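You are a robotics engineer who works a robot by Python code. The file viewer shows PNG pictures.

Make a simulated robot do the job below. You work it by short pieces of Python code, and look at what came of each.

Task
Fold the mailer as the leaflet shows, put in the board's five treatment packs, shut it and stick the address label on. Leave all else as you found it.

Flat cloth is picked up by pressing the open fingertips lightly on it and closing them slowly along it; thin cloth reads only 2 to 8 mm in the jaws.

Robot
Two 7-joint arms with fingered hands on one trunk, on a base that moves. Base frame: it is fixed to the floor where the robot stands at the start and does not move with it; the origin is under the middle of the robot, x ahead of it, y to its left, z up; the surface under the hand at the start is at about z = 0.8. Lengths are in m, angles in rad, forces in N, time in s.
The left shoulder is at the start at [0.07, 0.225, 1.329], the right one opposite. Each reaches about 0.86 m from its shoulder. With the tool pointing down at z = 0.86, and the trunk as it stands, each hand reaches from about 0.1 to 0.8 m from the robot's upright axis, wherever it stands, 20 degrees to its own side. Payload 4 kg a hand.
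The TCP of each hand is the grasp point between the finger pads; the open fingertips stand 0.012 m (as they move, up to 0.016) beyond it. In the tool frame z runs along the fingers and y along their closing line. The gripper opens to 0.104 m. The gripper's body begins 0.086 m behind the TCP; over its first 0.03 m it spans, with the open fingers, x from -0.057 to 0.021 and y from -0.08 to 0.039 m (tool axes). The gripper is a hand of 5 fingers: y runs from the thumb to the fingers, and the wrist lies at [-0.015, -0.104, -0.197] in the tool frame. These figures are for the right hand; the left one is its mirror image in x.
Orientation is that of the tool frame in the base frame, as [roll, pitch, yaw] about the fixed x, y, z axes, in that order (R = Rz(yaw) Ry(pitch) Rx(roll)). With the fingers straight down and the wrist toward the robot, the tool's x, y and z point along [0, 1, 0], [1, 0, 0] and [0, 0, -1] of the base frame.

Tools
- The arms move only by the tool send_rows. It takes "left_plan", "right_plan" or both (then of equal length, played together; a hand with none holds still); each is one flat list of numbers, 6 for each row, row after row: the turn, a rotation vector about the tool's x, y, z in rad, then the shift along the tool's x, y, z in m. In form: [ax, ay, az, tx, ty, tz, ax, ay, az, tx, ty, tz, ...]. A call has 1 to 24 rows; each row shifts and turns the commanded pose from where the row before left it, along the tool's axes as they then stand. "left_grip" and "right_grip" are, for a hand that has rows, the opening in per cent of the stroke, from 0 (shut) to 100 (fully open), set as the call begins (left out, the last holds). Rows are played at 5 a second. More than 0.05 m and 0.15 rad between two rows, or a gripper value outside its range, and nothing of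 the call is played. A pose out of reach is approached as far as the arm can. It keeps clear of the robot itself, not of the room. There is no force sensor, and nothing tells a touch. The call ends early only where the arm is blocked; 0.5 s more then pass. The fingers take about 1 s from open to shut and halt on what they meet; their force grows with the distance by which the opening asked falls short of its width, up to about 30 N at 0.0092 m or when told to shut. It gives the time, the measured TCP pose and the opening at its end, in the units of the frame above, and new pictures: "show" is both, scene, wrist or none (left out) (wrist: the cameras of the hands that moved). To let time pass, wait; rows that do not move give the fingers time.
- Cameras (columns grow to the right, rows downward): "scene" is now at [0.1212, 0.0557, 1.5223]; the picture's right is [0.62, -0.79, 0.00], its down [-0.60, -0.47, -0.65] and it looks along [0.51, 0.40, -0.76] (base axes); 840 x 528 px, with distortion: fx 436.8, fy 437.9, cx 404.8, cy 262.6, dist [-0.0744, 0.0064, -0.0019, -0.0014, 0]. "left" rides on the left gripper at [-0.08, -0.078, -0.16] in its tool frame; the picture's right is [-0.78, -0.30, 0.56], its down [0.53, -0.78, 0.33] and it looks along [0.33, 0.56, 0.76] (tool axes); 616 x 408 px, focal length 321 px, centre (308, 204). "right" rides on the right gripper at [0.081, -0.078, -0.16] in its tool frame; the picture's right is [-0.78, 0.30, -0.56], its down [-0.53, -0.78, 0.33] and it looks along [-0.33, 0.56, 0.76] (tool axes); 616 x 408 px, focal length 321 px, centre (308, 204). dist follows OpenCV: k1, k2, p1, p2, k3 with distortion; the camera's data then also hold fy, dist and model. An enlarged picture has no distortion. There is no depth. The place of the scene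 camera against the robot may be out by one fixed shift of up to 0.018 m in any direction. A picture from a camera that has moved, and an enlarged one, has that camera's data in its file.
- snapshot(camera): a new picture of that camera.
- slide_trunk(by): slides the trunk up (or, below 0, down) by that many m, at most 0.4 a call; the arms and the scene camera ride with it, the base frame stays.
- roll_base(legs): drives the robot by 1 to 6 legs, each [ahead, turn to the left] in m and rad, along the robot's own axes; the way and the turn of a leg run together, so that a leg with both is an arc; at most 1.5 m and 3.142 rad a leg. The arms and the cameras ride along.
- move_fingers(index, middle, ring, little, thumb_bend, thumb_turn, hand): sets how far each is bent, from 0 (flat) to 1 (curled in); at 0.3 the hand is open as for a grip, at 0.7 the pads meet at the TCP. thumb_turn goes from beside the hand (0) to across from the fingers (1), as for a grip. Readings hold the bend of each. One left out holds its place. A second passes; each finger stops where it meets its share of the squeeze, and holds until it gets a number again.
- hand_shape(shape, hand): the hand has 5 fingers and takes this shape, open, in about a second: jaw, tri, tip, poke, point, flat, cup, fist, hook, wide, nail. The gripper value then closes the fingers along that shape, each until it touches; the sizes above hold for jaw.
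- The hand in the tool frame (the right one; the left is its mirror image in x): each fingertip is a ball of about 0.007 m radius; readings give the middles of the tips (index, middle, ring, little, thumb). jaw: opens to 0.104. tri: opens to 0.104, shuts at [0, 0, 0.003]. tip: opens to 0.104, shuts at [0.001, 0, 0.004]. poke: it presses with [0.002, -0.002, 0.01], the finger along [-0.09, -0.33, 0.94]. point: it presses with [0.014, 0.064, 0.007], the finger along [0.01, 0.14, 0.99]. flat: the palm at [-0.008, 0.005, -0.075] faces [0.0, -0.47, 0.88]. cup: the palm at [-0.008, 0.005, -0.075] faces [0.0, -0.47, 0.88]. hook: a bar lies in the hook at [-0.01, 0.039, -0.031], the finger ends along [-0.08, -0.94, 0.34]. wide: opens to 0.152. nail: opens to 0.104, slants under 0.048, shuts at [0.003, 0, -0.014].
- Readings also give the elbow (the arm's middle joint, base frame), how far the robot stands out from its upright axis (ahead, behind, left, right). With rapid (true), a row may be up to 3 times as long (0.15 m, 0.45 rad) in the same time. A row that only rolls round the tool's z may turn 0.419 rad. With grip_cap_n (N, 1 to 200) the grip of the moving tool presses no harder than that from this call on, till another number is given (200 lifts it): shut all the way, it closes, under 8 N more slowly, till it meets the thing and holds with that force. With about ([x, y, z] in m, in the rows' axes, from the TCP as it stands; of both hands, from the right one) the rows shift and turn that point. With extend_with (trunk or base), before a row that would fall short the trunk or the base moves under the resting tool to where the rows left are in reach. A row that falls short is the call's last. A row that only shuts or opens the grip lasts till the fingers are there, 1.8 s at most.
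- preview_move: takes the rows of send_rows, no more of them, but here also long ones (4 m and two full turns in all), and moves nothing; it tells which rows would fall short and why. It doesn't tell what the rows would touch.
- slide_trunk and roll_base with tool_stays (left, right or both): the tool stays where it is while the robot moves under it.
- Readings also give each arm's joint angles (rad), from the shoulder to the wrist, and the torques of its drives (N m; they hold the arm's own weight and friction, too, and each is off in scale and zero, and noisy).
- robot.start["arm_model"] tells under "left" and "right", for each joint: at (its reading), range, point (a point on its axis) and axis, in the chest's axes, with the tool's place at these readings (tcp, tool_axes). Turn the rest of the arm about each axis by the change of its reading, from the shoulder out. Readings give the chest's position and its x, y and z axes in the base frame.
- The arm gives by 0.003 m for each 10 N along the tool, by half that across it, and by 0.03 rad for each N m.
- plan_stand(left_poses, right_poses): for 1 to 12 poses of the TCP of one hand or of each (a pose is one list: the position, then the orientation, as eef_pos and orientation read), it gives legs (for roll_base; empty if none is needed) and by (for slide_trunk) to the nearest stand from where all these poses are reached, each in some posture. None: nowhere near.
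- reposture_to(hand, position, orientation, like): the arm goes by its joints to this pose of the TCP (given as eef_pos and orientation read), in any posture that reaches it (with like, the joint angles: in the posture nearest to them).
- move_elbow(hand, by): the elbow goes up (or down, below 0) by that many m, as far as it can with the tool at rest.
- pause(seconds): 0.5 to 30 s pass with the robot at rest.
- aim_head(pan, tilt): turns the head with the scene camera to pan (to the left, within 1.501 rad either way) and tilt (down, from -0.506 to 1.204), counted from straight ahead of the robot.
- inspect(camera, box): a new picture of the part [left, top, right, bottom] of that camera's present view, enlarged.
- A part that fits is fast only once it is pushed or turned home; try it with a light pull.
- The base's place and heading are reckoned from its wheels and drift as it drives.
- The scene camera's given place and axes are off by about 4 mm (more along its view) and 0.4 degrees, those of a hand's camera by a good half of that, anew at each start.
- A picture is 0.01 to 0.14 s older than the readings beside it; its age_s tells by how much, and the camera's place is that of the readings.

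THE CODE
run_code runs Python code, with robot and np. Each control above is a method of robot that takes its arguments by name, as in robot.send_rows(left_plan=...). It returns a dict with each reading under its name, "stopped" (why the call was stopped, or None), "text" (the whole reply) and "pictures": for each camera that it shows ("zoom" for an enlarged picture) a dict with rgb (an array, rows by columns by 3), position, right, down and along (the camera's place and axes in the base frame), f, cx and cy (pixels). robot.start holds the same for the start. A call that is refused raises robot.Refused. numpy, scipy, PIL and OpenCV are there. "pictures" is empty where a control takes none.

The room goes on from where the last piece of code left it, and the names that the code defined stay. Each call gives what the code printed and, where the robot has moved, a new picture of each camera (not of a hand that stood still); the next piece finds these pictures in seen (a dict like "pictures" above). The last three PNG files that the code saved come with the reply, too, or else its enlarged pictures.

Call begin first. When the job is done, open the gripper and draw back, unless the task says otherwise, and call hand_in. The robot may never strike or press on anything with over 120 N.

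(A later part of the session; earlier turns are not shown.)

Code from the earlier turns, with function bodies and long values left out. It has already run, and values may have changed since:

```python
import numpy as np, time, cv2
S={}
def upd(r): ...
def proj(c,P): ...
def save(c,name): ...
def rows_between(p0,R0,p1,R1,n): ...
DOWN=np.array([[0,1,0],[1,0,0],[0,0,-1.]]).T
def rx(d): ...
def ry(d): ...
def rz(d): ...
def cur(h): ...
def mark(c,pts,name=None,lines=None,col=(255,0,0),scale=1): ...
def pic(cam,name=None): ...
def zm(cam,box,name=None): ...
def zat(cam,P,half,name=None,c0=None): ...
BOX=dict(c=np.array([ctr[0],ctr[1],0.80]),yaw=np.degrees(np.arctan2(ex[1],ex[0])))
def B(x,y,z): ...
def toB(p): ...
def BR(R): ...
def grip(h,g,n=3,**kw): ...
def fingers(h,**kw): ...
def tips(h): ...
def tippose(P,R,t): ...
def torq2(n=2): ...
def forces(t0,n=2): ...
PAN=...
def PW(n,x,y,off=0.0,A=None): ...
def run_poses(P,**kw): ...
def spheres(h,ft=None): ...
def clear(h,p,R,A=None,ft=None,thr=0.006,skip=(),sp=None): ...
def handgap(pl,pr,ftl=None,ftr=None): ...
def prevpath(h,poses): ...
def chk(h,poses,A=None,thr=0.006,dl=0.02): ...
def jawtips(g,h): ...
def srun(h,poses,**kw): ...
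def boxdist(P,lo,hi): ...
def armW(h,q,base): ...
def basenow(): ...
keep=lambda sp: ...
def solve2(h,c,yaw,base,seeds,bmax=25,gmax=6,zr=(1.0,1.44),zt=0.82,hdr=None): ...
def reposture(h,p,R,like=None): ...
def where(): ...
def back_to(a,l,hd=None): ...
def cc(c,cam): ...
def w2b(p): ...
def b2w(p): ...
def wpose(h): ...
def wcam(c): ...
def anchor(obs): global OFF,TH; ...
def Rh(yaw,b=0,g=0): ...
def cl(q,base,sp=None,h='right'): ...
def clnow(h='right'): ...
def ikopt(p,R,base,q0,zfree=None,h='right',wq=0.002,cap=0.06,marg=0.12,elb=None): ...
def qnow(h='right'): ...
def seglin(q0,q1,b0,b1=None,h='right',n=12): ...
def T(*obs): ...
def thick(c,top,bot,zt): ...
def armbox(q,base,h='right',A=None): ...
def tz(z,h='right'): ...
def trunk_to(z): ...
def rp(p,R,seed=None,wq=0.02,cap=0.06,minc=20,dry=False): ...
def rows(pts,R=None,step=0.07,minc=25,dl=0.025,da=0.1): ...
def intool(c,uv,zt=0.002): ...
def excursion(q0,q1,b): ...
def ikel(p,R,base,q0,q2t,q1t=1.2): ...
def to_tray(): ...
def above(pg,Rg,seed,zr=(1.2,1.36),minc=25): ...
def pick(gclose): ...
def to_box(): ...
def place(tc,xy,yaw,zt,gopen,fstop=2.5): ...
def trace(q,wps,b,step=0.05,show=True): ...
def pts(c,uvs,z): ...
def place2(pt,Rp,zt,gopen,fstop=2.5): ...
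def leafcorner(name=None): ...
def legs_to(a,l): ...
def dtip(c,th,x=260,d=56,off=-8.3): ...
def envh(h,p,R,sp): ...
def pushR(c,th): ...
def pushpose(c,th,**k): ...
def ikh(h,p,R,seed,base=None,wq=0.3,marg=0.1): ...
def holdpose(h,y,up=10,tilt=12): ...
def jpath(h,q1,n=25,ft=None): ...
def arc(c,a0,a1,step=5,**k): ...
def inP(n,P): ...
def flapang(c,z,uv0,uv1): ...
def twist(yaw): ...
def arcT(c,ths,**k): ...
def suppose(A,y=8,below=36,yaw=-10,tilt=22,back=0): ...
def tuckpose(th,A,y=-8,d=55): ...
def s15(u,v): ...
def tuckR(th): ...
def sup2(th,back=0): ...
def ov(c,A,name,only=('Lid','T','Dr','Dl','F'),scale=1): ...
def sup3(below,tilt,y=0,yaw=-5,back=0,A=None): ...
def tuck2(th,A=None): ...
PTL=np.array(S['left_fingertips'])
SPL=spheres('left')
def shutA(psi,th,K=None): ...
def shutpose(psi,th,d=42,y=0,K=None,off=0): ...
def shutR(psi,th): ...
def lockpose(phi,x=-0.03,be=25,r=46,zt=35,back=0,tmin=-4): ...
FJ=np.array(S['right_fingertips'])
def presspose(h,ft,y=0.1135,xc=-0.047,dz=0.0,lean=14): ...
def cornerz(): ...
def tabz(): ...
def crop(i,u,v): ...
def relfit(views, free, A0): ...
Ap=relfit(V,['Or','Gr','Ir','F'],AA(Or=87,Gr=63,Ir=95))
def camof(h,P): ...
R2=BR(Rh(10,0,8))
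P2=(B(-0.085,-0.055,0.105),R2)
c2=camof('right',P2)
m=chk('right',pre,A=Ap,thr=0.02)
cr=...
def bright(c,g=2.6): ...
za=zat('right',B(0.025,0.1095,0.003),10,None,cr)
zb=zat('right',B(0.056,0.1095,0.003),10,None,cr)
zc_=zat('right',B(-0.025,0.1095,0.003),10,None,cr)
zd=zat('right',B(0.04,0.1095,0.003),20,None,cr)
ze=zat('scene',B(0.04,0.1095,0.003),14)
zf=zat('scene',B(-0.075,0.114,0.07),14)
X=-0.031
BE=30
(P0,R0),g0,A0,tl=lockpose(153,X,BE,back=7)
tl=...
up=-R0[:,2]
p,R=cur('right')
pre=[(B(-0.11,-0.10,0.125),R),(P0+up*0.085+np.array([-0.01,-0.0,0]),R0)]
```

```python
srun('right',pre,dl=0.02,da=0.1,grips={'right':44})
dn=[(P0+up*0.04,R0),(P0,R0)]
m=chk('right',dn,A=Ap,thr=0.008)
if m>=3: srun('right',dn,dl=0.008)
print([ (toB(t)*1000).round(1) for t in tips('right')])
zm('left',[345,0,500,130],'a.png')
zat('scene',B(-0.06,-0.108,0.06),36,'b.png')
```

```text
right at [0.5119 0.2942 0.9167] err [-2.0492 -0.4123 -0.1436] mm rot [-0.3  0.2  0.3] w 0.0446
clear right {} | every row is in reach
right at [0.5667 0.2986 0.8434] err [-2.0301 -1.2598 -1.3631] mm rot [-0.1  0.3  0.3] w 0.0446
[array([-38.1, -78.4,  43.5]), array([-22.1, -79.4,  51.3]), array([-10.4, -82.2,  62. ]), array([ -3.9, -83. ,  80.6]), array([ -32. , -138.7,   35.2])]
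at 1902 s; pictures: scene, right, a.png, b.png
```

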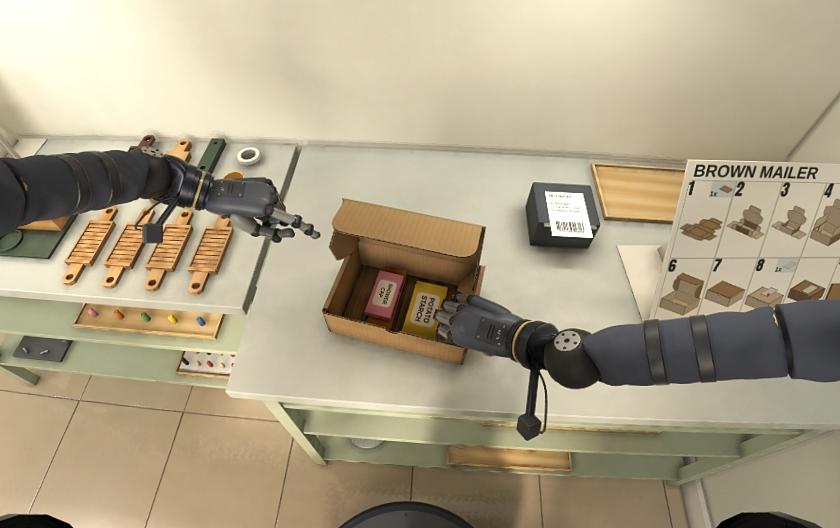

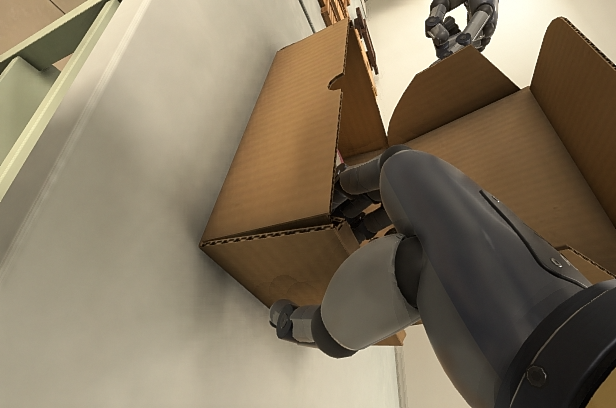

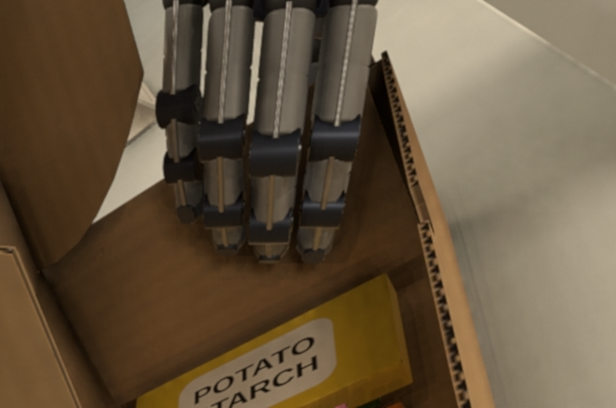

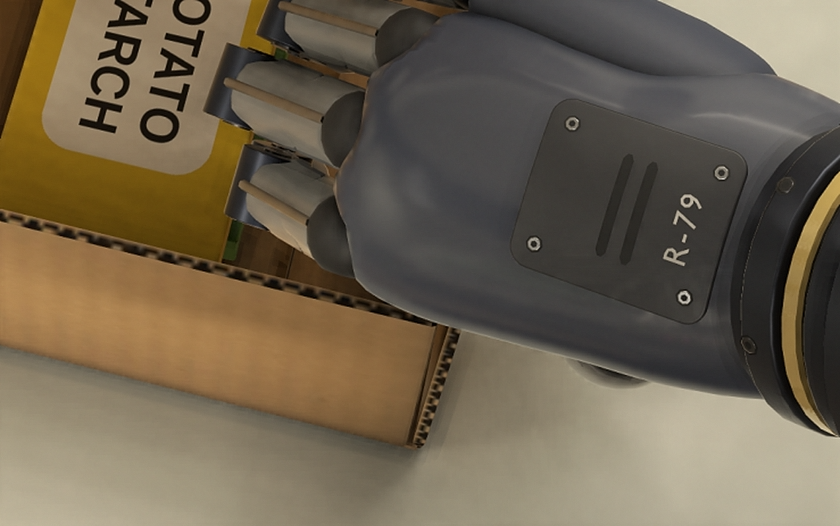

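```python
for ph in [156,162,168,174,180]:
    (P,R),g,A,tl=lockpose(ph,X,BE)
    run_poses({'right':rows_between(*cur('right'),P+[0,0,0.001],R,4)},grips={'right':g},verbose=False)
    print(ph,round(g,1),S['right_gripper_width'],[ (toB(t)*1000).round(1) for t in tips('right')[[0,1,4]]])
grip('right',0,5)
print(S['right_gripper_width'],[ (toB(t)*1000).round(1) for t in tips('right')])
def tabs2():
    return np.hstack([bright(zm('left',[372,98,408,122]),2.2),bright(zm('left',[420,74,456,98]),2.2)])
ta=tabs2()
cr=pic('right'); ca=zat('right',B(-0.075,-0.114,0.078),20,None,cr)['rgb']
save(np.vstack([ta,np.hstack([ca,zm('left',[345,0,500,130])['rgb']])]),'a.png')
```

```text
156 25.3 0.0243 [array([-37.9, -95.1,  39.2]), array([-23.9, -94.4,  47.7]), array([ -35.8, -117. ,   40.8])]
162 21.1 0.0227 [array([-36.6, -89.2,  37.1]), array([-22.8, -90.7,  45.8]), array([ -31.6, -127.6,   37.5])]
168 16.8 0.0145 [array([-36.3, -98.4,  32.7]), array([-22.6, -98. ,  41. ]), array([ -32.5, -123.9,   36.7])]
174 12.4 0.0125 [array([ -37.1, -100.1,   32.6]), array([-23.1, -99.4,  41.1]), array([ -32.3, -127.5,   38.2])]
180 7.8 0.009 [array([ -37.5, -105.8,   30.3]), array([ -23.2, -105. ,   40. ]), array([ -33.1, -124.4,   37.1])]
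0.0063 [array([ -39.1, -106.4,   32. ]), array([ -23.9, -105.6,   41.1]), array([ -12.2, -105. ,   50.3]), array([  -4.6, -104.5,   68.9]), array([ -34.6, -124.2,   37. ])]
at 1910 s; pictures: scene, right, a.png
```

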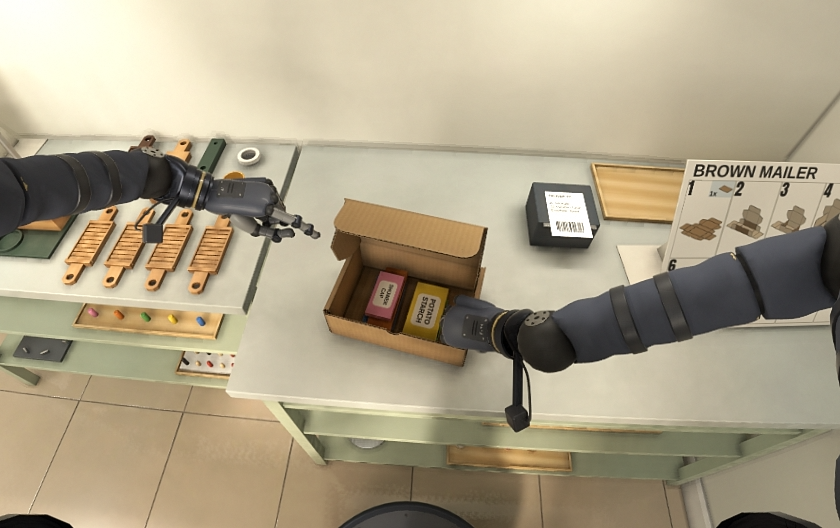

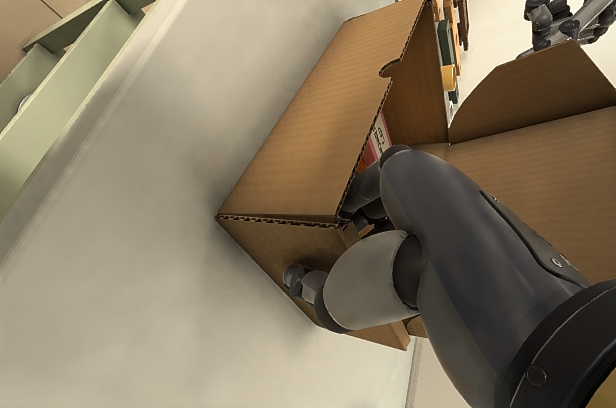

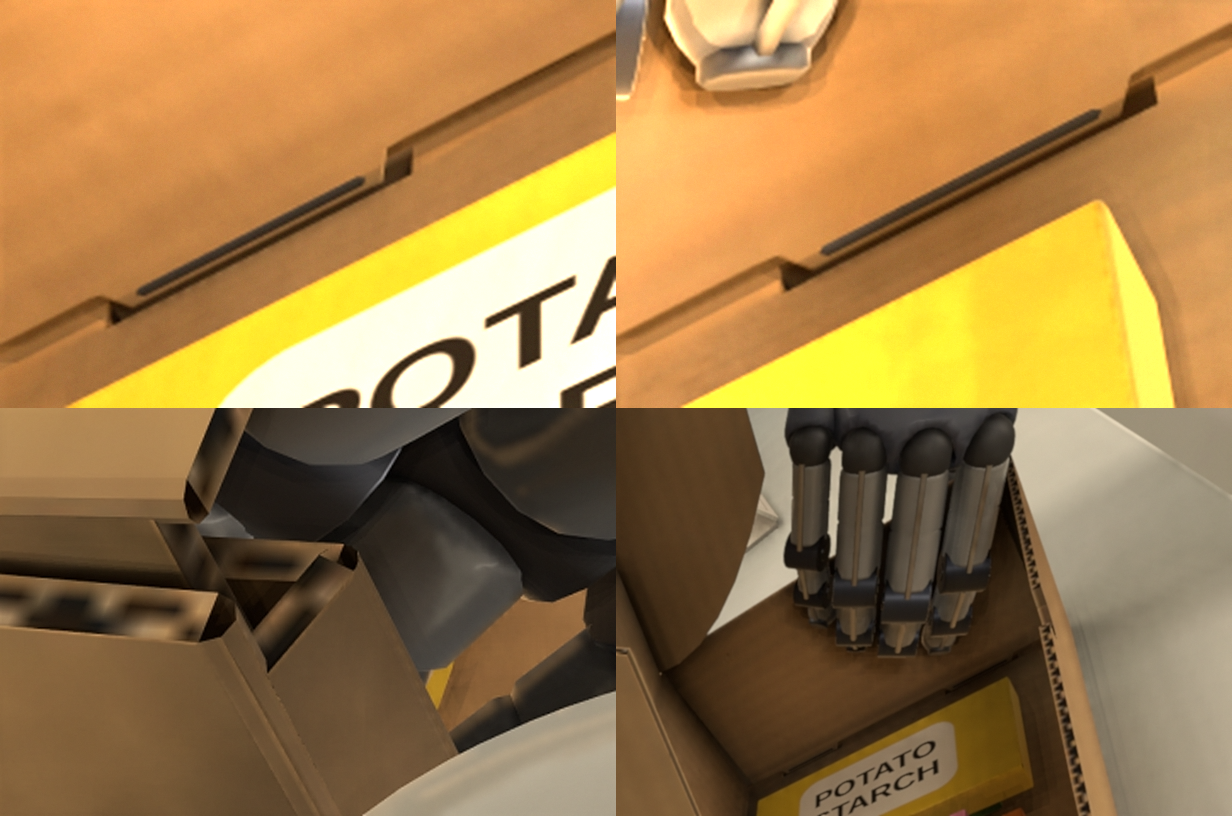

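```python
Pl,Rl=cur('right'); ctr=B(-0.033,-0.115,0.036)
def rolled(th,dz):
    Q=rz(BOX['yaw'])@rx(-th)@rz(-BOX['yaw']); return (ctr+Q@(Pl-ctr)+[0,0,-dz],Q@Rl)
for th,dz in [(8,0.001),(16,0.002),(24,0.003)]:
    P=rolled(th,dz); print(th,clear('right',*P,thr=0.005))
print(prevpath('right',[rolled(8,0.001),rolled(16,0.002),rolled(24,0.003)]))
t0=torq2(2); ims=[]
for th,dz in [(6,0.001),(12,0.002)]:
    srun('right',[rolled(th,dz)],dl=0.002,da=0.03,verbose=False)
    print(th,forces(t0)['right'],[ (toB(t)*1000).round(1) for t in tips('right')[[0,1,4]]])
    ims.append(tabs2())
save(np.vstack(ims),'a.png')
zat('right',B(-0.075,-0.114,0.078),20,'b.png')
```

```text
8 {'Ir:idxT': -3, 'Or:thT': -2, 'F:idx1': -1, 'Ir:midT': -1, 'FEr:idxT': 0, 'Ir:ringT': 1, 'FEr:thT': 1, 'FEr:midT': 1, 'Ir:idx3': 2, 'Or:th3': 2, 'Or:idxT': 3, 'FEr:ringT': 3, 'Ir:thT': 3, 'Ir:litT': 4, 'F:palm': 4, 'FEr:idx3': 5, 'Or:midT': 5, 'Ir:mid3': 5}
16 {'F:idx1': -5, 'Ir:idxT': -4, 'Or:thT': -3, 'F:palm': -2, 'FEr:idxT': -1, 'Ir:midT': -1, 'Gr:th1': 0, 'Or:th1': 0, 'FEr:thT': 1, 'Or:th3': 1, 'Ir:idx3': 2, 'FEr:midT': 2, 'Or:idxT': 2, 'Ir:ringT': 2, 'Ir:thT': 3, 'Ir:th1': 4, 'FEr:idx3': 4, 'FEr:th1': 4, 'FEr:th3': 5, 'FEr:ringT': 5}
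24 {'F:palm': -10, 'F:idx1': -8, 'Gr:th1': -5, 'Or:th1': -5, 'Ir:idxT': -4, 'Or:thT': -4, 'Ir:th1': -2, 'FEr:idxT': -2, 'FEr:th1': -1, 'Or:th3': 0, 'Gr:th2': 0, 'Or:th2': 0, 'Ir:midT': 0, 'FEr:thT': 0, 'Ir:idx3': 1, 'Or:idxT': 1, 'FEr:midT': 2, 'Ir:thT': 2, 'FEr:th3': 3, 'FEr:idx3': 4, 'FEr:th2': 4, 'Ir:ringT': 4, 'F:th1': 5}
every row is in reach
6 [-0.1 -0.5  3. ] [array([ -37.9, -106.5,   31.8]), array([ -25.8, -106.5,   39.7]), array([ -34.1, -124.6,   38.4])]
12 [-0.3 -0.5  4.5] [array([ -37.7, -106.6,   31. ]), array([ -25. , -106. ,   39.2]), array([ -35.2, -124.7,   38.4])]
at 1915 s; pictures: scene, right, a.png, b.png
```

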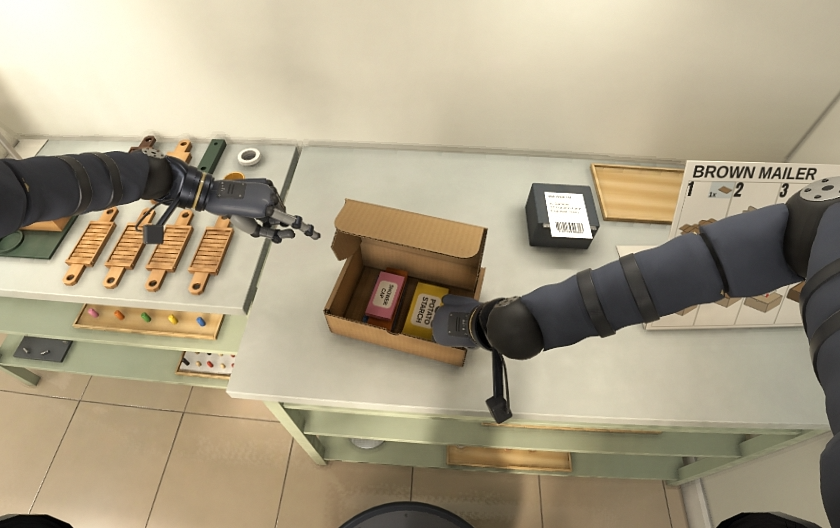

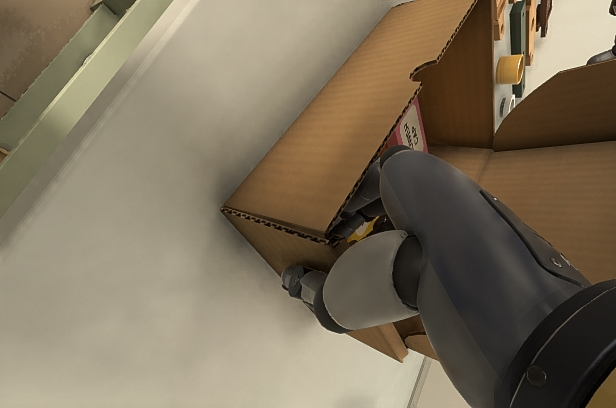

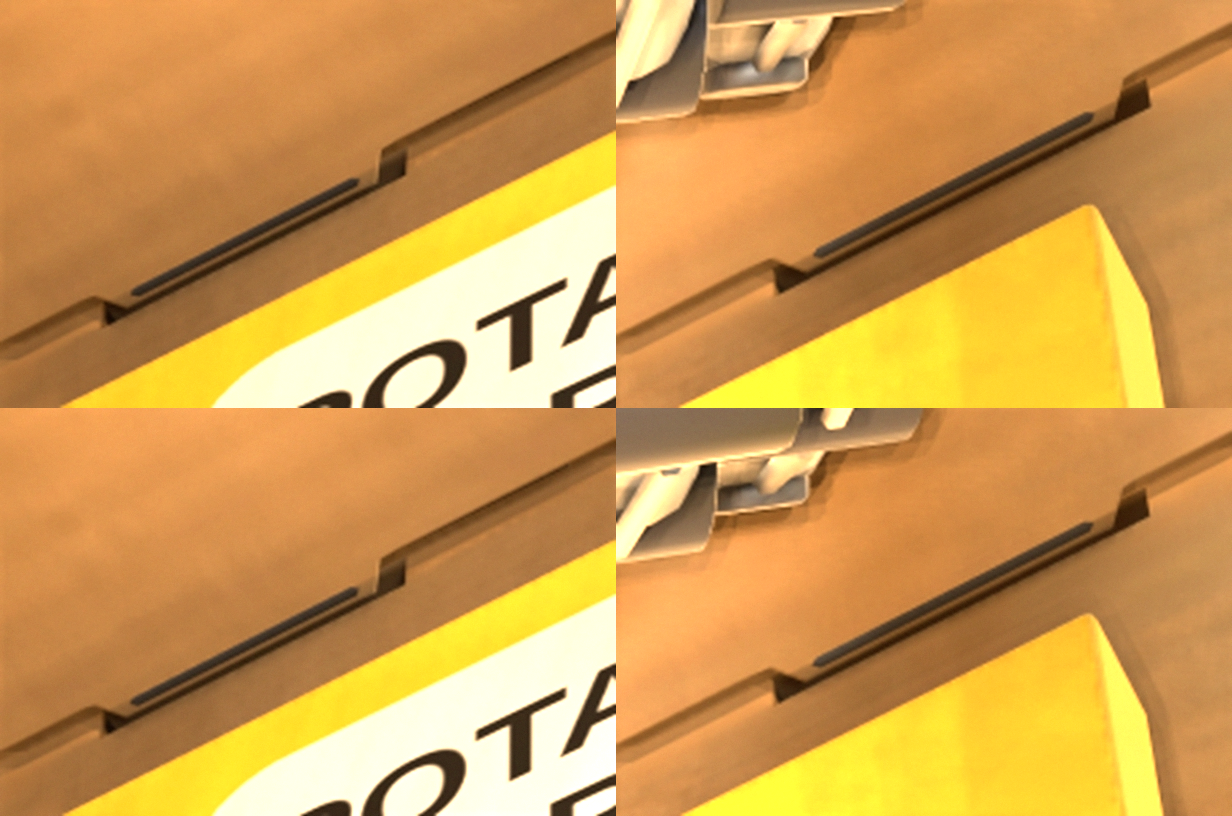

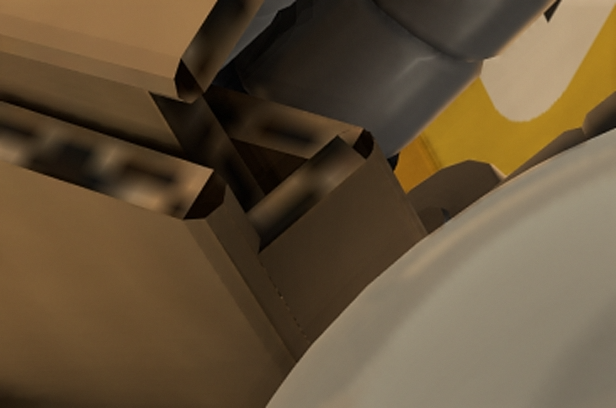

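```python
srun('right',[(Pl,Rl)],dl=0.002,da=0.04,verbose=False)
print(PTL)
FS=np.array([[0.006,0.007,0.004],[-0.011,0.007,0.004],[-0.027,0.008,0],[-0.042,0.01,-0.012],[0,-0.008,0.003]])
PP=presspose('right',FS,xc=-0.052,dz=0.003); print(clear('right',*PP,ft=FS,thr=0.015))
def packclear(P,sp):
    Pw=P[0]+sp[0]@P[1].T; Pb=(Pw-BOX['c'])@rz(BOX['yaw'])
    d=np.minimum(boxdist(Pb,[-0.06,-0.076,0],[0.07,-0.002,0.026]),boxdist(Pb,[-0.06,0,0],[0.07,0.076,0.036]))-sp[1]
    return round(d.min()*1000)
res=[]
for yaw in [-120,-105,-90,-75,-60,-45,-30]:
  for be in [-45,-30,-15,0]:
    for ga in [-30,-15,0,15]:
      for x in [-0.04,-0.02,0.0]:
        R=BR(Rh(yaw,0,0)); 
        R=BR(rz(yaw)@ry(ga)@rx(-be)@DOWN)
        P=tippose(B(x,-0.1015,0.040),R,PTL[0])
        c=clear('left',*P,sp=SPL,thr=0.05); c={k:v for k,v in c.items() if not (k.split(':')[0] in('Ir','Or','FEr','KEr') and k.split(':')[1] in('idxT','idx3'))}
        m=min(c.values()); 
        if m<4: continue
        pk=packclear(P,SPL); hg=handgap(P,PP,PTL,FS)
        res.append((min(m,pk,hg[0]),yaw,be,ga,x,m,pk,hg,list(c.items())[:2]))
res.sort(key=lambda r:-r[0])
for r in res[:14]: print(r)
```

```text
[[-0.0134  0.0629  0.0004]
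 [ 0.0098 -0.0069 -0.0569]
 [ 0.025  -0.0091 -0.0628]
 [ 0.0365 -0.0093 -0.0663]
 [-0.0165  0.0315 -0.0266]]
{'Ir:thT': 2, 'Gr:thT': 2, 'Ir:idxT': 2, 'Gr:idxT': 2, 'Or:thT': 4, 'Or:idxT': 5, 'Gr:midT': 5, 'Or:midT': 5, 'FEr:thT': 6, 'FEr:idxT': 6, 'Gr:idx3': 7, 'Ir:idx3': 7, 'Ir:th3': 8, 'Gr:th3': 8, 'Or:idx3': 8, 'Gr:mid3': 9, 'Or:mid3': 9, 'FEr:midT': 9, 'Ir:midT': 9, 'Or:th3': 10, 'FEr:idx3': 11, 'FEr:th3': 12, 'Ir:mid3': 13, 'FEr:mid3': 13, 'Dr:palm': 14, 'Dr:idx1': 14, 'Gr:idx2': 15, 'Gr:mid2': 15, 'Or:mid2': 15, 'Ir:idx2': 15, 'Or:idx2': 15}
(5, -90, -30, -15, -0.02, 5, 8, (15, 'idx1', 'idxT'), [('Ir:idx2', 5), ('FEr:idx2', 7)])
(5, -90, -30, -15, 0.0, 5, 8, (23, 'idx1', 'idxT'), [('Ir:idx2', 5), ('Dl:wrist', 5)])
(5, -60, 0, -15, 0.0, 5, 16, (30, 'idx1', 'idx3'), [('Ir:idx2', 5), ('KEr:idx2', 9)])
(4, -105, -45, 0, -0.02, 4, 16, (16, 'idx1', 'idxT'), [('Ir:idx2', 4), ('FEr:idx2', 6)])
(4, -105, -45, 0, 0.0, 4, 16, (20, 'idx1', 'idxT'), [('Ir:idx2', 4), ('FEr:idx2', 6)])
(4, -75, -15, -15, -0.02, 4, 13, (14, 'idx1', 'idxT'), [('Ir:idx2', 4), ('F:th1', 6)])
(4, -75, -15, -15, 0.0, 4, 13, (25, 'idx1', 'idxT'), [('Ir:idx2', 4), ('FEr:idx2', 7)])
(2, -105, -45, -15, -0.02, 7, 2, (23, 'idx1', 'idxT'), [('Ir:idx2', 7), ('FEr:idx2', 9)])
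at 1917 s; pictures: scene, right
```

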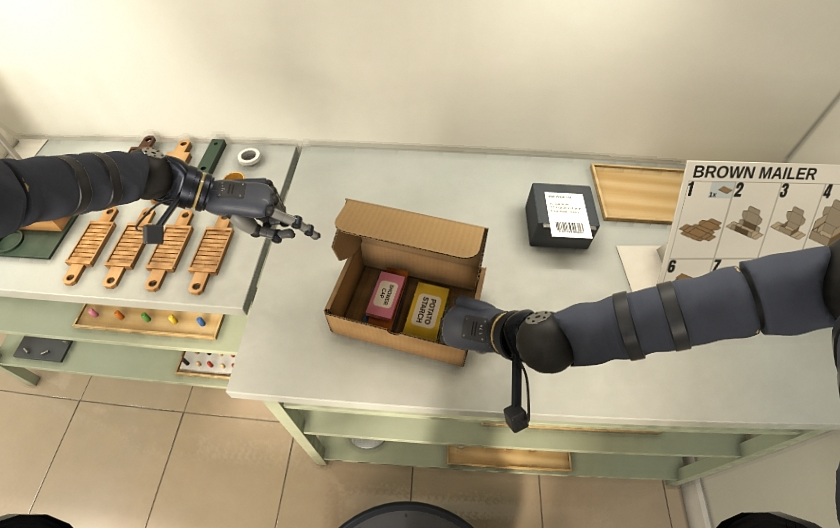

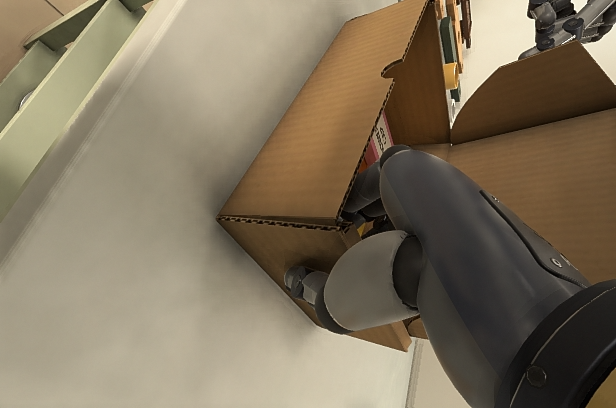

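```python
def lpush(x,z,yaw,be,ga,dy=0.0):
    R=BR(rz(yaw)@ry(ga)@rx(-be)@DOWN); return tippose(B(x,-0.1015+dy,z),R,PTL[0])
def score(v,verbose=False):
    P=lpush(v[0]/1000,v[1]/1000,*v[2:])
    c=clear('left',*P,sp=SPL,thr=0.06); c={k:w for k,w in c.items() if not (k.split(':')[0] in('Ir','Or','FEr','KEr','Gr','table','base') and k.split(':')[1] in('idxT','idx3','idx2'))}
    pk=packclear(P,SPL); hg=handgap(P,PP,PTL,FS)
    fd=rz(-BOX['yaw'])@P[1]@np.array([0,0.14,0.99])
    if verbose: print(np.round(v,0),list(c.items())[:4],pk,hg,fd.round(2))
    return min(min(c.values()),pk+4,hg[0]-3)-100*max(0,0.42+fd[1])
rng_=np.random.default_rng(0); best=[]
for s0 in [(-10,42,-60,0,-20),(-15,42,-90,-30,-20),(0,42,-45,10,-30)]:
    v=np.array(s0,float); sv=score(v)
    for it in range(260):
        w=v+rng_.normal(0,1,5)*[5,2,6,6,5]*(1 if it<150 else 0.4); w[1]=np.clip(w[1],32,46); sw=score(w)
        if sw>=sv: v,sv=w,sw
    score(v,True); best.append(v)
    P=lpush(v[0]/1000,v[1]/1000,*v[2:]); q,e,el=ikh('left',*P,qnow('left')); print('   ik',q.round(2),round(e,4),el.round(2))
print(qnow('left').round(2))
```

```text
[  4.  45. -67.  -8. -22.] [('F:cuff', 16), ('Dl:wrist', 17), ('Ir:idx1', 18), ('Gr:idx1', 18)] 12 (30, 'idx1', 'idx3') [ 0.32 -0.41 -0.85]
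   ik [ 1.02  0.43 -1.83  1.33 -0.29  0.19  1.16] 0.0 [0.42 0.74 1.14]
[-20.  45. -94. -31. -18.] [('Dl:wrist', 14), ('Ir:idx1', 18), ('Gr:idx1', 18), ('F:th1', 19)] 9 (16, 'idx1', 'idxT') [ 0.48 -0.42 -0.77]
   ik [ 0.97  0.46 -1.74  1.33 -0.5   0.32  0.83] 0.0 [0.41 0.75 1.13]
[ 23.  44. -28.  21. -11.] [('Dr:idx2', 21), ('F:th1', 21), ('F:cuff', 21), ('Dr:idx1', 21)] 17 (35, 'th2', 'idxT') [ 0.12 -0.46 -0.88]
   ik [ 1.05  0.42 -1.88  1.46  0.46 -0.16  1.15] 0.0 [0.43 0.74 1.15]
[ 1.43  0.65 -2.19  0.98 -0.    1.    1.12]
at 1917 s; pictures: none, as the robot has not moved
```

```python
grip('right',22,5); print(S['right_gripper_width'])
grip('right',36,4)
up=-Rl[:,2]
out=[(Pl+up*0.03+[0,0,0.004],Rl),(Pl+up*0.085+[0,0,0.004],Rl)]
chk('right',out,thr=0.006)
ta=tabs2(); save(ta,'a.png')
srun('right',out,dl=0.008)
PP6=presspose('right',FS,xc=-0.052,dz=0.009)
pre=[(PP6[0]+[-0.04,-0.03,0.03],PP6[1]),(PP6[0]+[0,0,0.008],PP6[1])]
grip('right',0,6)
print(S['right_fingertips'])
m=chk('right',pre,thr=0.012)
if m>=6: srun('right',pre,dl=0.015,da=0.1)
save(np.vstack([ta,tabs2()]),'a.png')
```

```text
0.0228
clear right {'F:idx1': 4} | every row is in reach
right at [0.5239 0.3057 0.9146] err [-2.632  -0.1653 -1.1642] mm rot [-0.5  0.4  0.1] w 0.0368
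[[0.0052, 0.0078, 0.0049], [-0.0069, 0.0013, 0.003], [-0.0272, 0.0023, 0.0015], [-0.0429, 0.0061, -0.0113], [0.002, 0.0002, 0.0004]]
clear right {} | every row is in reach
right at [0.5456 0.2938 0.908 ] err [-1.2736 -0.5574  0.3028] mm rot [-0.3  0.3  0.2] w 0.0
at 1932 s; pictures: scene, right, a.png
```

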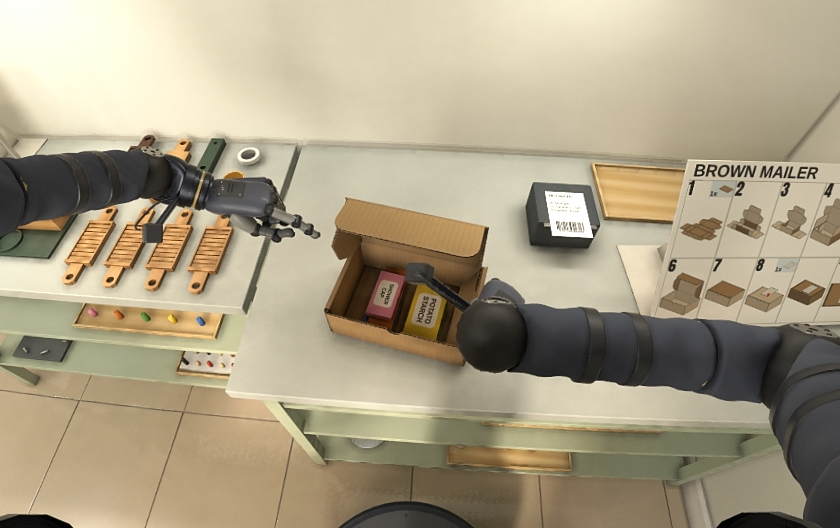

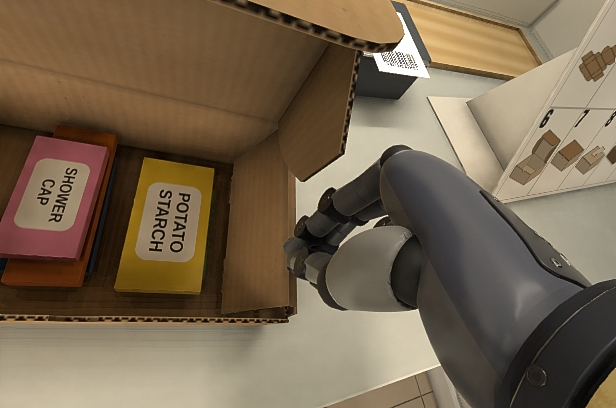

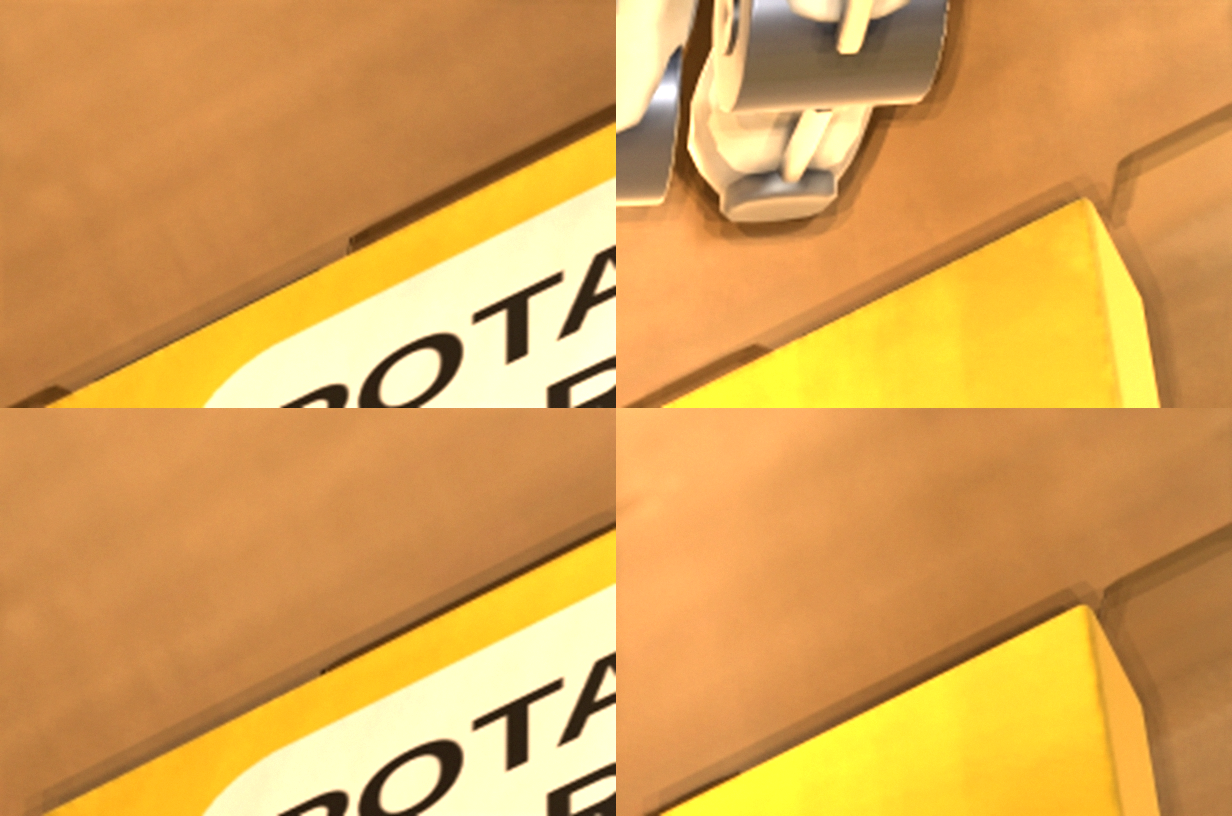

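```python
print(S['right_fingertips'])
FS=np.array(S['right_fingertips'])
ft_=FS.copy(); 
def press2(y=0.1125,xc=-0.045,dz=0.0,lean=14,z0=0.0805+0.0105):
    R=BR(rz(-20)@Rh(0,lean,0)); R=presspose('right',FJ,lean=lean)[1]
    return tippose(B(xc,-y,z0+dz),R,(FS[0]+FS[4])/2)
PP=press2()
print((toB(PP[0]+FS@PP[1].T)*1000).round(1) if 0 else [ (toB(PP[0]+PP[1]@t)*1000).round(1) for t in FS])
def score(v,verbose=False):
    tot=99
    for z,dy in [(11.5,-0.001),(45,0.018)]:
        P=lpush(v[0]/1000,z/1000,*v[1:],dy=dy)
        c=clear('left',*P,sp=SPL,thr=0.06); c={k:w for k,w in c.items() if not (k.split(':')[0] in('Ir','Or','FEr','KEr','Gr','table','base') and k.split(':')[1] in('idxT','idx3','idx2'))}
        pk=packclear(P,SPL); hg=handgap(P,PP,PTL,FS)
        if verbose: print(np.round(v,0),z,list(c.items())[:4],pk,hg,(rz(-BOX['yaw'])@P[1]@np.array([0,0.14,0.99])).round(2))
        tot=min(tot,min(c.values()),pk+3,hg[0]-5)
    return tot
best=[]
for s0 in [(0,-60,0,-12),(-10,-90,-20,-12),(20,-28,21,-11),(20,0,20,0)]:
    v=np.array(s0,float); sv=score(v)
    for it in range(220):
        w=v+rng_.normal(0,1,4)*[6,8,5,5]*(1 if it<130 else 0.4); sw=score(w)
        if sw>=sv: v,sv=w,sw
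    score(v,True); best.append(v)
    P=lpush(v[0]/1000,0.0115,*v[1:]); q,e,el=ikh('left',*P,qnow('left')); print('   ik',q.round(2),round(e,4),el.round(2))
```

```text
[[0.0052, 0.0078, 0.0049], [-0.0069, 0.0013, 0.003], [-0.0272, 0.0023, 0.0015], [-0.0429, 0.0061, -0.0113], [0.002, 0.0002, 0.0004]]
[array([ -40.9, -111.3,   89.1]), array([ -50. , -121.7,   88.2]), array([ -53.6, -141.5,   84.9]), array([ -53.9, -160.2,   93.5]), array([ -49.1, -113.7,   92.9])]
[ 16. -28.   6.  -1.] 11.5 [('Ir:idx1', 8), ('KEr:idx1', 10), ('F:th1', 12), ('Or:idx1', 14)] 5 (18, 'cam', 'cuff') [ 0.09 -0.16 -0.98]
[ 16. -28.   6.  -1.] 45 [('F:th1', 17), ('F:th2', 21), ('Dr:idx1', 26), ('Ir:idx1', 27)] 13 (16, 'cam', 'cam') [ 0.09 -0.16 -0.98]
   ik [ 1.01  0.34 -1.8   1.53  0.51 -0.62  0.98] 0.0 [0.43 0.71 1.13]
[-14. -66.  -8.  -1.] 11.5 [('Ir:idx1', 3), ('FEr:idx1', 6), ('F:th1', 7), ('Or:idx1', 9)] 0 (17, 'idx1', 'idxT') [ 0.19 -0.08 -0.98]
[-14. -66.  -8.  -1.] 45 [('T:wrist', 2), ('F:th1', 11), ('F:th2', 16), ('T:cuff', 21)] 13 (21, 'idx1', 'idx3') [ 0.19 -0.08 -0.98]
   ik [ 1.15  0.35 -1.92  1.46  1.08 -0.39 -0.09] 0.0 [0.45 0.72 1.17]
[ 24. -25.   5.  -2.] 11.5 [('Ir:idx1', 7), ('KEr:idx1', 10), ('Or:idx1', 13), ('Ir:thT', 15)] 4 (13, 'cam', 'cuff') [ 0.13 -0.15 -0.98]
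[ 24. -25.   5.  -2.] 45 [('F:th1', 21), ('Dr:idx1', 24), ('Dr:idx2', 25), ('F:th2', 25)] 13 (16, 'cam', 'cuff') [ 0.13 -0.15 -0.98]
   ik [ 0.98  0.33 -1.77  1.53  0.42 -0.66  1.05] 0.0 [0.43 0.71 1.12]
[ 41. -28.   4.  -1.] 11.5 [('Ir:idx1', 7), ('KEr:idx1', 9), ('Or:idx1', 13), ('Ir:thT', 16)] 5 (13, 'cam', 'palm') [ 0.1  -0.14 -0.98]
[ 41. -28.   4.  -1.] 45 [('T:wrist', 7), ('Lid:palm', 14), ('Lid:ring1', 20), ('Dr:idx2', 21)] 13 (13, 'cam', 'cam') [ 0.1  -0.14 -0.98]
   ik [ 1.04  0.29 -1.8   1.44  0.57 -0.6   0.91] 0.0 [0.44 0.7  1.14]
at 1932 s; pictures: none, as the robot has not moved
```

```python
print({k:v for k,v in S.items() if 'bend' in k or 'finger' in k})
for tb,tt in [(1.0,1.0),(1.0,0.6),(0.7,0.6),(1.0,0.2)]:
    fingers('left',thumb_bend=tb,thumb_turn=tt); upd(robot.pause(seconds=0.6))
    print(tb,tt,S['left_fingertips'][4],S['left_fingertips'][0],[v for k,v in S.items() if 'left' in k and 'bend' in k])
```

```text
{'left_bend': [0.29, 1.0, 1.0, 1.0, 0.99, 0.87], 'left_fingertips': [[-0.0145, 0.0635, -0.0004], [0.0098, -0.0069, -0.0569], [0.025, -0.0091, -0.0628], [0.0365, -0.0093, -0.0663], [-0.0165, 0.0315, -0.0266]], 'right_bend': [0.68, 0.71, 0.71, 0.71, 0.7, 1.0], 'right_fingertips': [[0.0052, 0.0078, 0.0049], [-0.0069, 0.0013, 0.003], [-0.0272, 0.0023, 0.0015], [-0.0429, 0.0061, -0.0113], [0.002, 0.0002, 0.0004]]}
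1.0 1.0 [-0.0108, 0.0363, -0.0335] [-0.0145, 0.0635, -0.0004] [[0.29, 1.0, 1.0, 1.0, 1.0, 0.93]]
1.0 0.6 [-0.0215, 0.0355, -0.0352] [-0.0145, 0.0635, -0.0004] [[0.29, 1.0, 1.0, 1.0, 1.0, 0.82]]
0.7 0.6 [-0.0461, -0.0026, -0.0086] [-0.0145, 0.0635, -0.0004] [[0.29, 1.0, 1.0, 1.0, 0.78, 0.66]]
1.0 0.2 [-0.0264, 0.0367, -0.036] [-0.0145, 0.0635, -0.0004] [[0.29, 1.0, 1.0, 1.0, 1.0, 0.79]]
at 1938 s; pictures: scene, left
```

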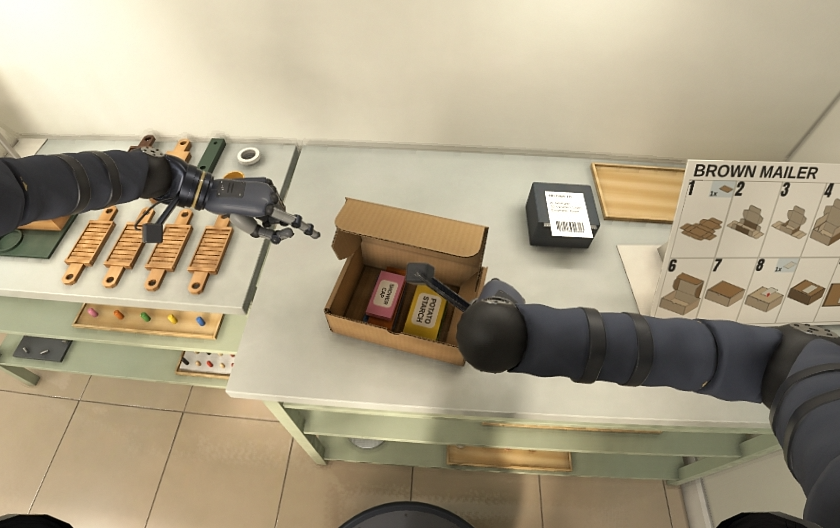

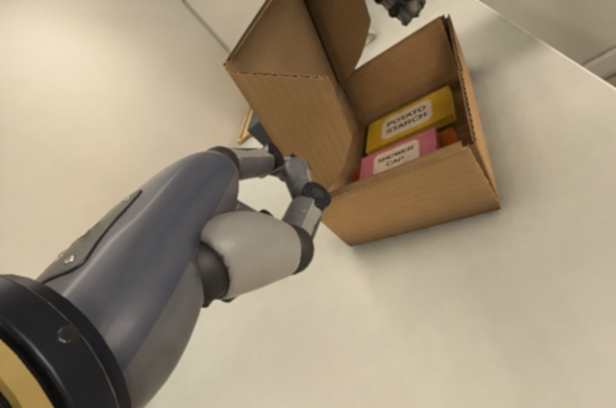

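```python
fingers('left',thumb_bend=1.0,thumb_turn=1.0); 
fingers('right',index=0.675,thumb_bend=0.675,middle=0.85,ring=0.85,little=0.85); upd(robot.pause(seconds=0.6))
PL2=np.array(S['left_fingertips']); SL2=spheres('left'); FS=np.array(S['right_fingertips']); print(PL2,FS,S['right_bend'])
def lpush(x,z,yaw,be,ga,dy=0.0):
    R=BR(rz(yaw)@ry(ga)@rx(-be)@DOWN); return tippose(B(x,-0.1015+dy,z),R,PL2[0])
def press2(y=0.1125,xc=-0.045,dz=0.0,lean=18):
    return presspose('right',FS,y=y,xc=xc,dz=dz+0.003,lean=lean)
PP=press2(); print([ (toB(PP[0]+PP[1]@t)*1000).round(1) for t in FS], clear('right',*PP,ft=FS,thr=0.012))
def score(v,verbose=False):
    tot=99
    for z,dy in [(11.5,-0.001),(45,0.018)]:
        P=lpush(v[0]/1000,z/1000,*v[1:],dy=dy)
        c=clear('left',*P,sp=SL2,thr=0.06); c={k:w for k,w in c.items() if not (k.split(':')[0] in('Ir','Or','FEr','KEr','Gr','table','base') and k.split(':')[1] in('idxT','idx3','idx2'))}
        pk=packclear(P,SL2); hg=handgap(P,PP,PL2,FS)
        if verbose: print(np.round(v,0),z,list(c.items())[:4],pk,hg,(rz(-BOX['yaw'])@P[1]@np.array([0,0.14,0.99])).round(2))
        tot=min(tot,min(c.values()),pk+2,hg[0]-12)
    return tot
best=[]
for s0 in [(0,-60,-5,-5),(0,-90,-20,-3),(10,-45,0,-3)]:
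    v=np.array(s0,float); sv=score(v)
    for it in range(220):
        w=v+rng_.normal(0,1,4)*[6,6,4,4]*(1 if it<130 else 0.4); w[1]=min(w[1],-45); sw=score(w)
        if sw>=sv: v,sv=w,sw
    score(v,True); best.append(v)
    P=lpush(v[0]/1000,0.0115,*v[1:]); q,e,el=ikh('left',*P,qnow('left')); print('   ik',q.round(2),round(e,4),el.round(2),'cam',toB(camof('left',P)['position']))
```

```text
[[-0.0145  0.0635 -0.0004]
 [ 0.0098 -0.0069 -0.0569]
 [ 0.025  -0.0091 -0.0628]
 [ 0.0365 -0.0093 -0.0663]
 [-0.012   0.0364 -0.0347]] [[ 0.0063  0.0103  0.0038]
 [-0.0098 -0.0112 -0.0175]
 [-0.0236 -0.0155 -0.0298]
 [-0.0349 -0.0128 -0.0338]
 [ 0.     -0.0128  0.0023]] [0.68, 0.81, 0.84, 0.83, 0.67, 1.0]
[array([ -33. , -112.5,   91. ]), array([ -59.3, -127.8,  106.9]), array([ -67.8, -142.9,  114.5]), array([ -68.4, -155.2,  114.8]), array([ -57. , -112.5,   91. ])] {'Ir:thT': 2, 'Gr:thT': 2, 'Ir:idxT': 2, 'Gr:idxT': 2, 'Or:thT': 4, 'Or:idxT': 5, 'FEr:thT': 6, 'FEr:idxT': 7, 'Gr:idx3': 7, 'Ir:idx3': 7, 'Ir:th3': 8, 'Gr:th3': 8, 'Dr:idx1': 8, 'Or:idx3': 8, 'Dr:idx2': 9, 'Or:th3': 10, 'FEr:idx3': 12}
[ -7. -46.   5.  -0.] 11.5 [('Ir:idx1', 7), ('F:th1', 7), ('FEr:idx1', 10), ('F:th2', 12)] 5 (24, 'idx1', 'idxT') [ 0.04 -0.16 -0.99]
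[ -7. -46.   5.  -0.] 45 [('T:wrist', 8), ('F:th1', 13), ('F:th2', 17), ('Ir:idx1', 27)] 13 (29, 'idx1', 'idx3') [ 0.04 -0.16 -0.99]
   ik [ 1.11  0.36 -1.89  1.47  0.99 -0.44  0.36] 0.0 [0.44 0.72 1.16] cam [-0.1429 -0.0343  0.1754]
[-28. -86. -22.   1.] 11.5 [('Ir:idx1', 3), ('FEr:idx1', 5), ('Or:idx1', 9), ('F:th1', 10)] 2 (20, 'idx1', 'thT') [ 0.38 -0.1  -0.92]
[-28. -86. -22.   1.] 45 [('T:wrist', 4), ('F:th1', 14), ('F:th2', 18), ('T:cuff', 19)] 13 (18, 'idx1', 'idxT') [ 0.38 -0.1  -0.92]
   ik [ 0.84  0.4  -1.48  1.47 -2.03  0.62  2.24] 0.0 [0.4  0.73 1.1 ] cam [-0.1582  0.0291  0.1371]
[  2. -45.   3.  -1.] 11.5 [('Ir:idx1', 7), ('KEr:idx1', 10), ('FEr:idx1', 11), ('Or:idx1', 13)] 5 (26, 'idx1', 'idxT') [ 0.07 -0.15 -0.99]
[  2. -45.   3.  -1.] 45 [('T:wrist', 8), ('F:th1', 18), ('F:th2', 23), ('Ir:idx1', 26)] 13 (33, 'idx1', 'idx3') [ 0.07 -0.15 -0.99]
   ik [ 1.11  0.35 -1.89  1.47  0.88 -0.44  0.46] 0.0 [0.45 0.71 1.16] cam [-0.1401 -0.0392  0.1719]
at 1941 s; pictures: scene, right, left
```

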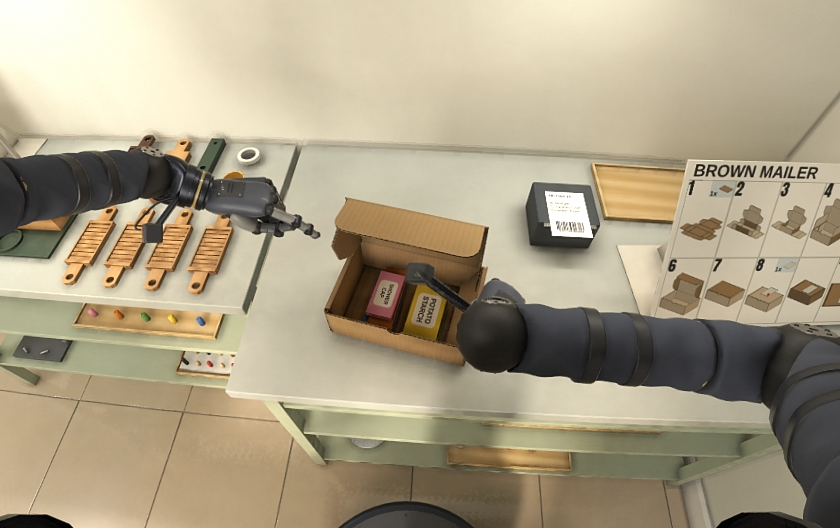

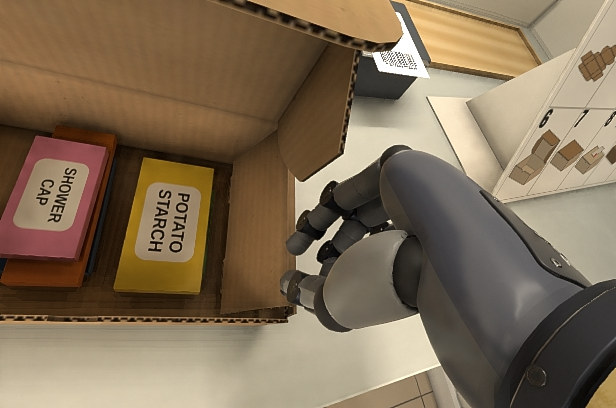

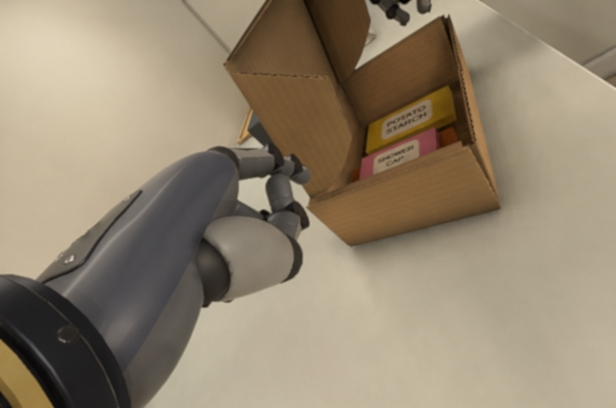

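```python
fingers('right',index=0.692,thumb_bend=0.695); upd(robot.pause(seconds=0.6))
FS=np.array(S['right_fingertips']); print(FS)
def stoppose(gap=0.0015,x=-0.006,z=0.036,lean=32):
    R=presspose('right',FS,lean=lean)[1]; return tippose(B(x,-(0.1185+0.008+gap),z),R,(FS[0]+FS[4])/2)
P=stoppose(0.02); p,R=cur('right')
pre=[(B(-0.045,-0.155,0.10),P[1]),P]
m=chk('right',pre,A=Ap,thr=0.015)
if m>=6: srun('right',pre,dl=0.015,da=0.1)
print(clnow()[0])
c=pic('scene')
z1=zat('scene',B(-0.076,0.118,0.04),26,None,c); z2=zat('scene',B(-0.076,-0.118,0.04),26,None,c)
lines=[[PW(n,*v,A=Ap) for v in PAN[n][3]+PAN[n][3][:1]] for n in ['F','Or','Ol','Ir','Gr','Gl']]
save(np.hstack([np.array(mark(z1,None,None,lines)),np.array(mark(z2,None,None,lines))]),'a.png')
```

```text
[[ 0.0056  0.0082  0.004 ]
 [-0.0096 -0.0109 -0.0233]
 [-0.0237 -0.0154 -0.0316]
 [-0.0342 -0.0124 -0.0388]
 [ 0.0012 -0.0115  0.0034]]
clear right {'Gr:thT': 14, 'Ir:thT': 14, 'Gr:idxT': 15, 'Ir:idxT': 15} | every row is in reach
right at [0.5834 0.2488 0.8362] err [-2.3835 -1.5175 -1.0727] mm rot [-0.1  0.5 -0.2] w 0.0055
{'leaf': 194, 'strut': 287, 'wall': 441, 'rwall': 348, 'shelf': 449, 'brk': 648, 'disp': 144}
at 1945 s; pictures: scene, right, a.png
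```

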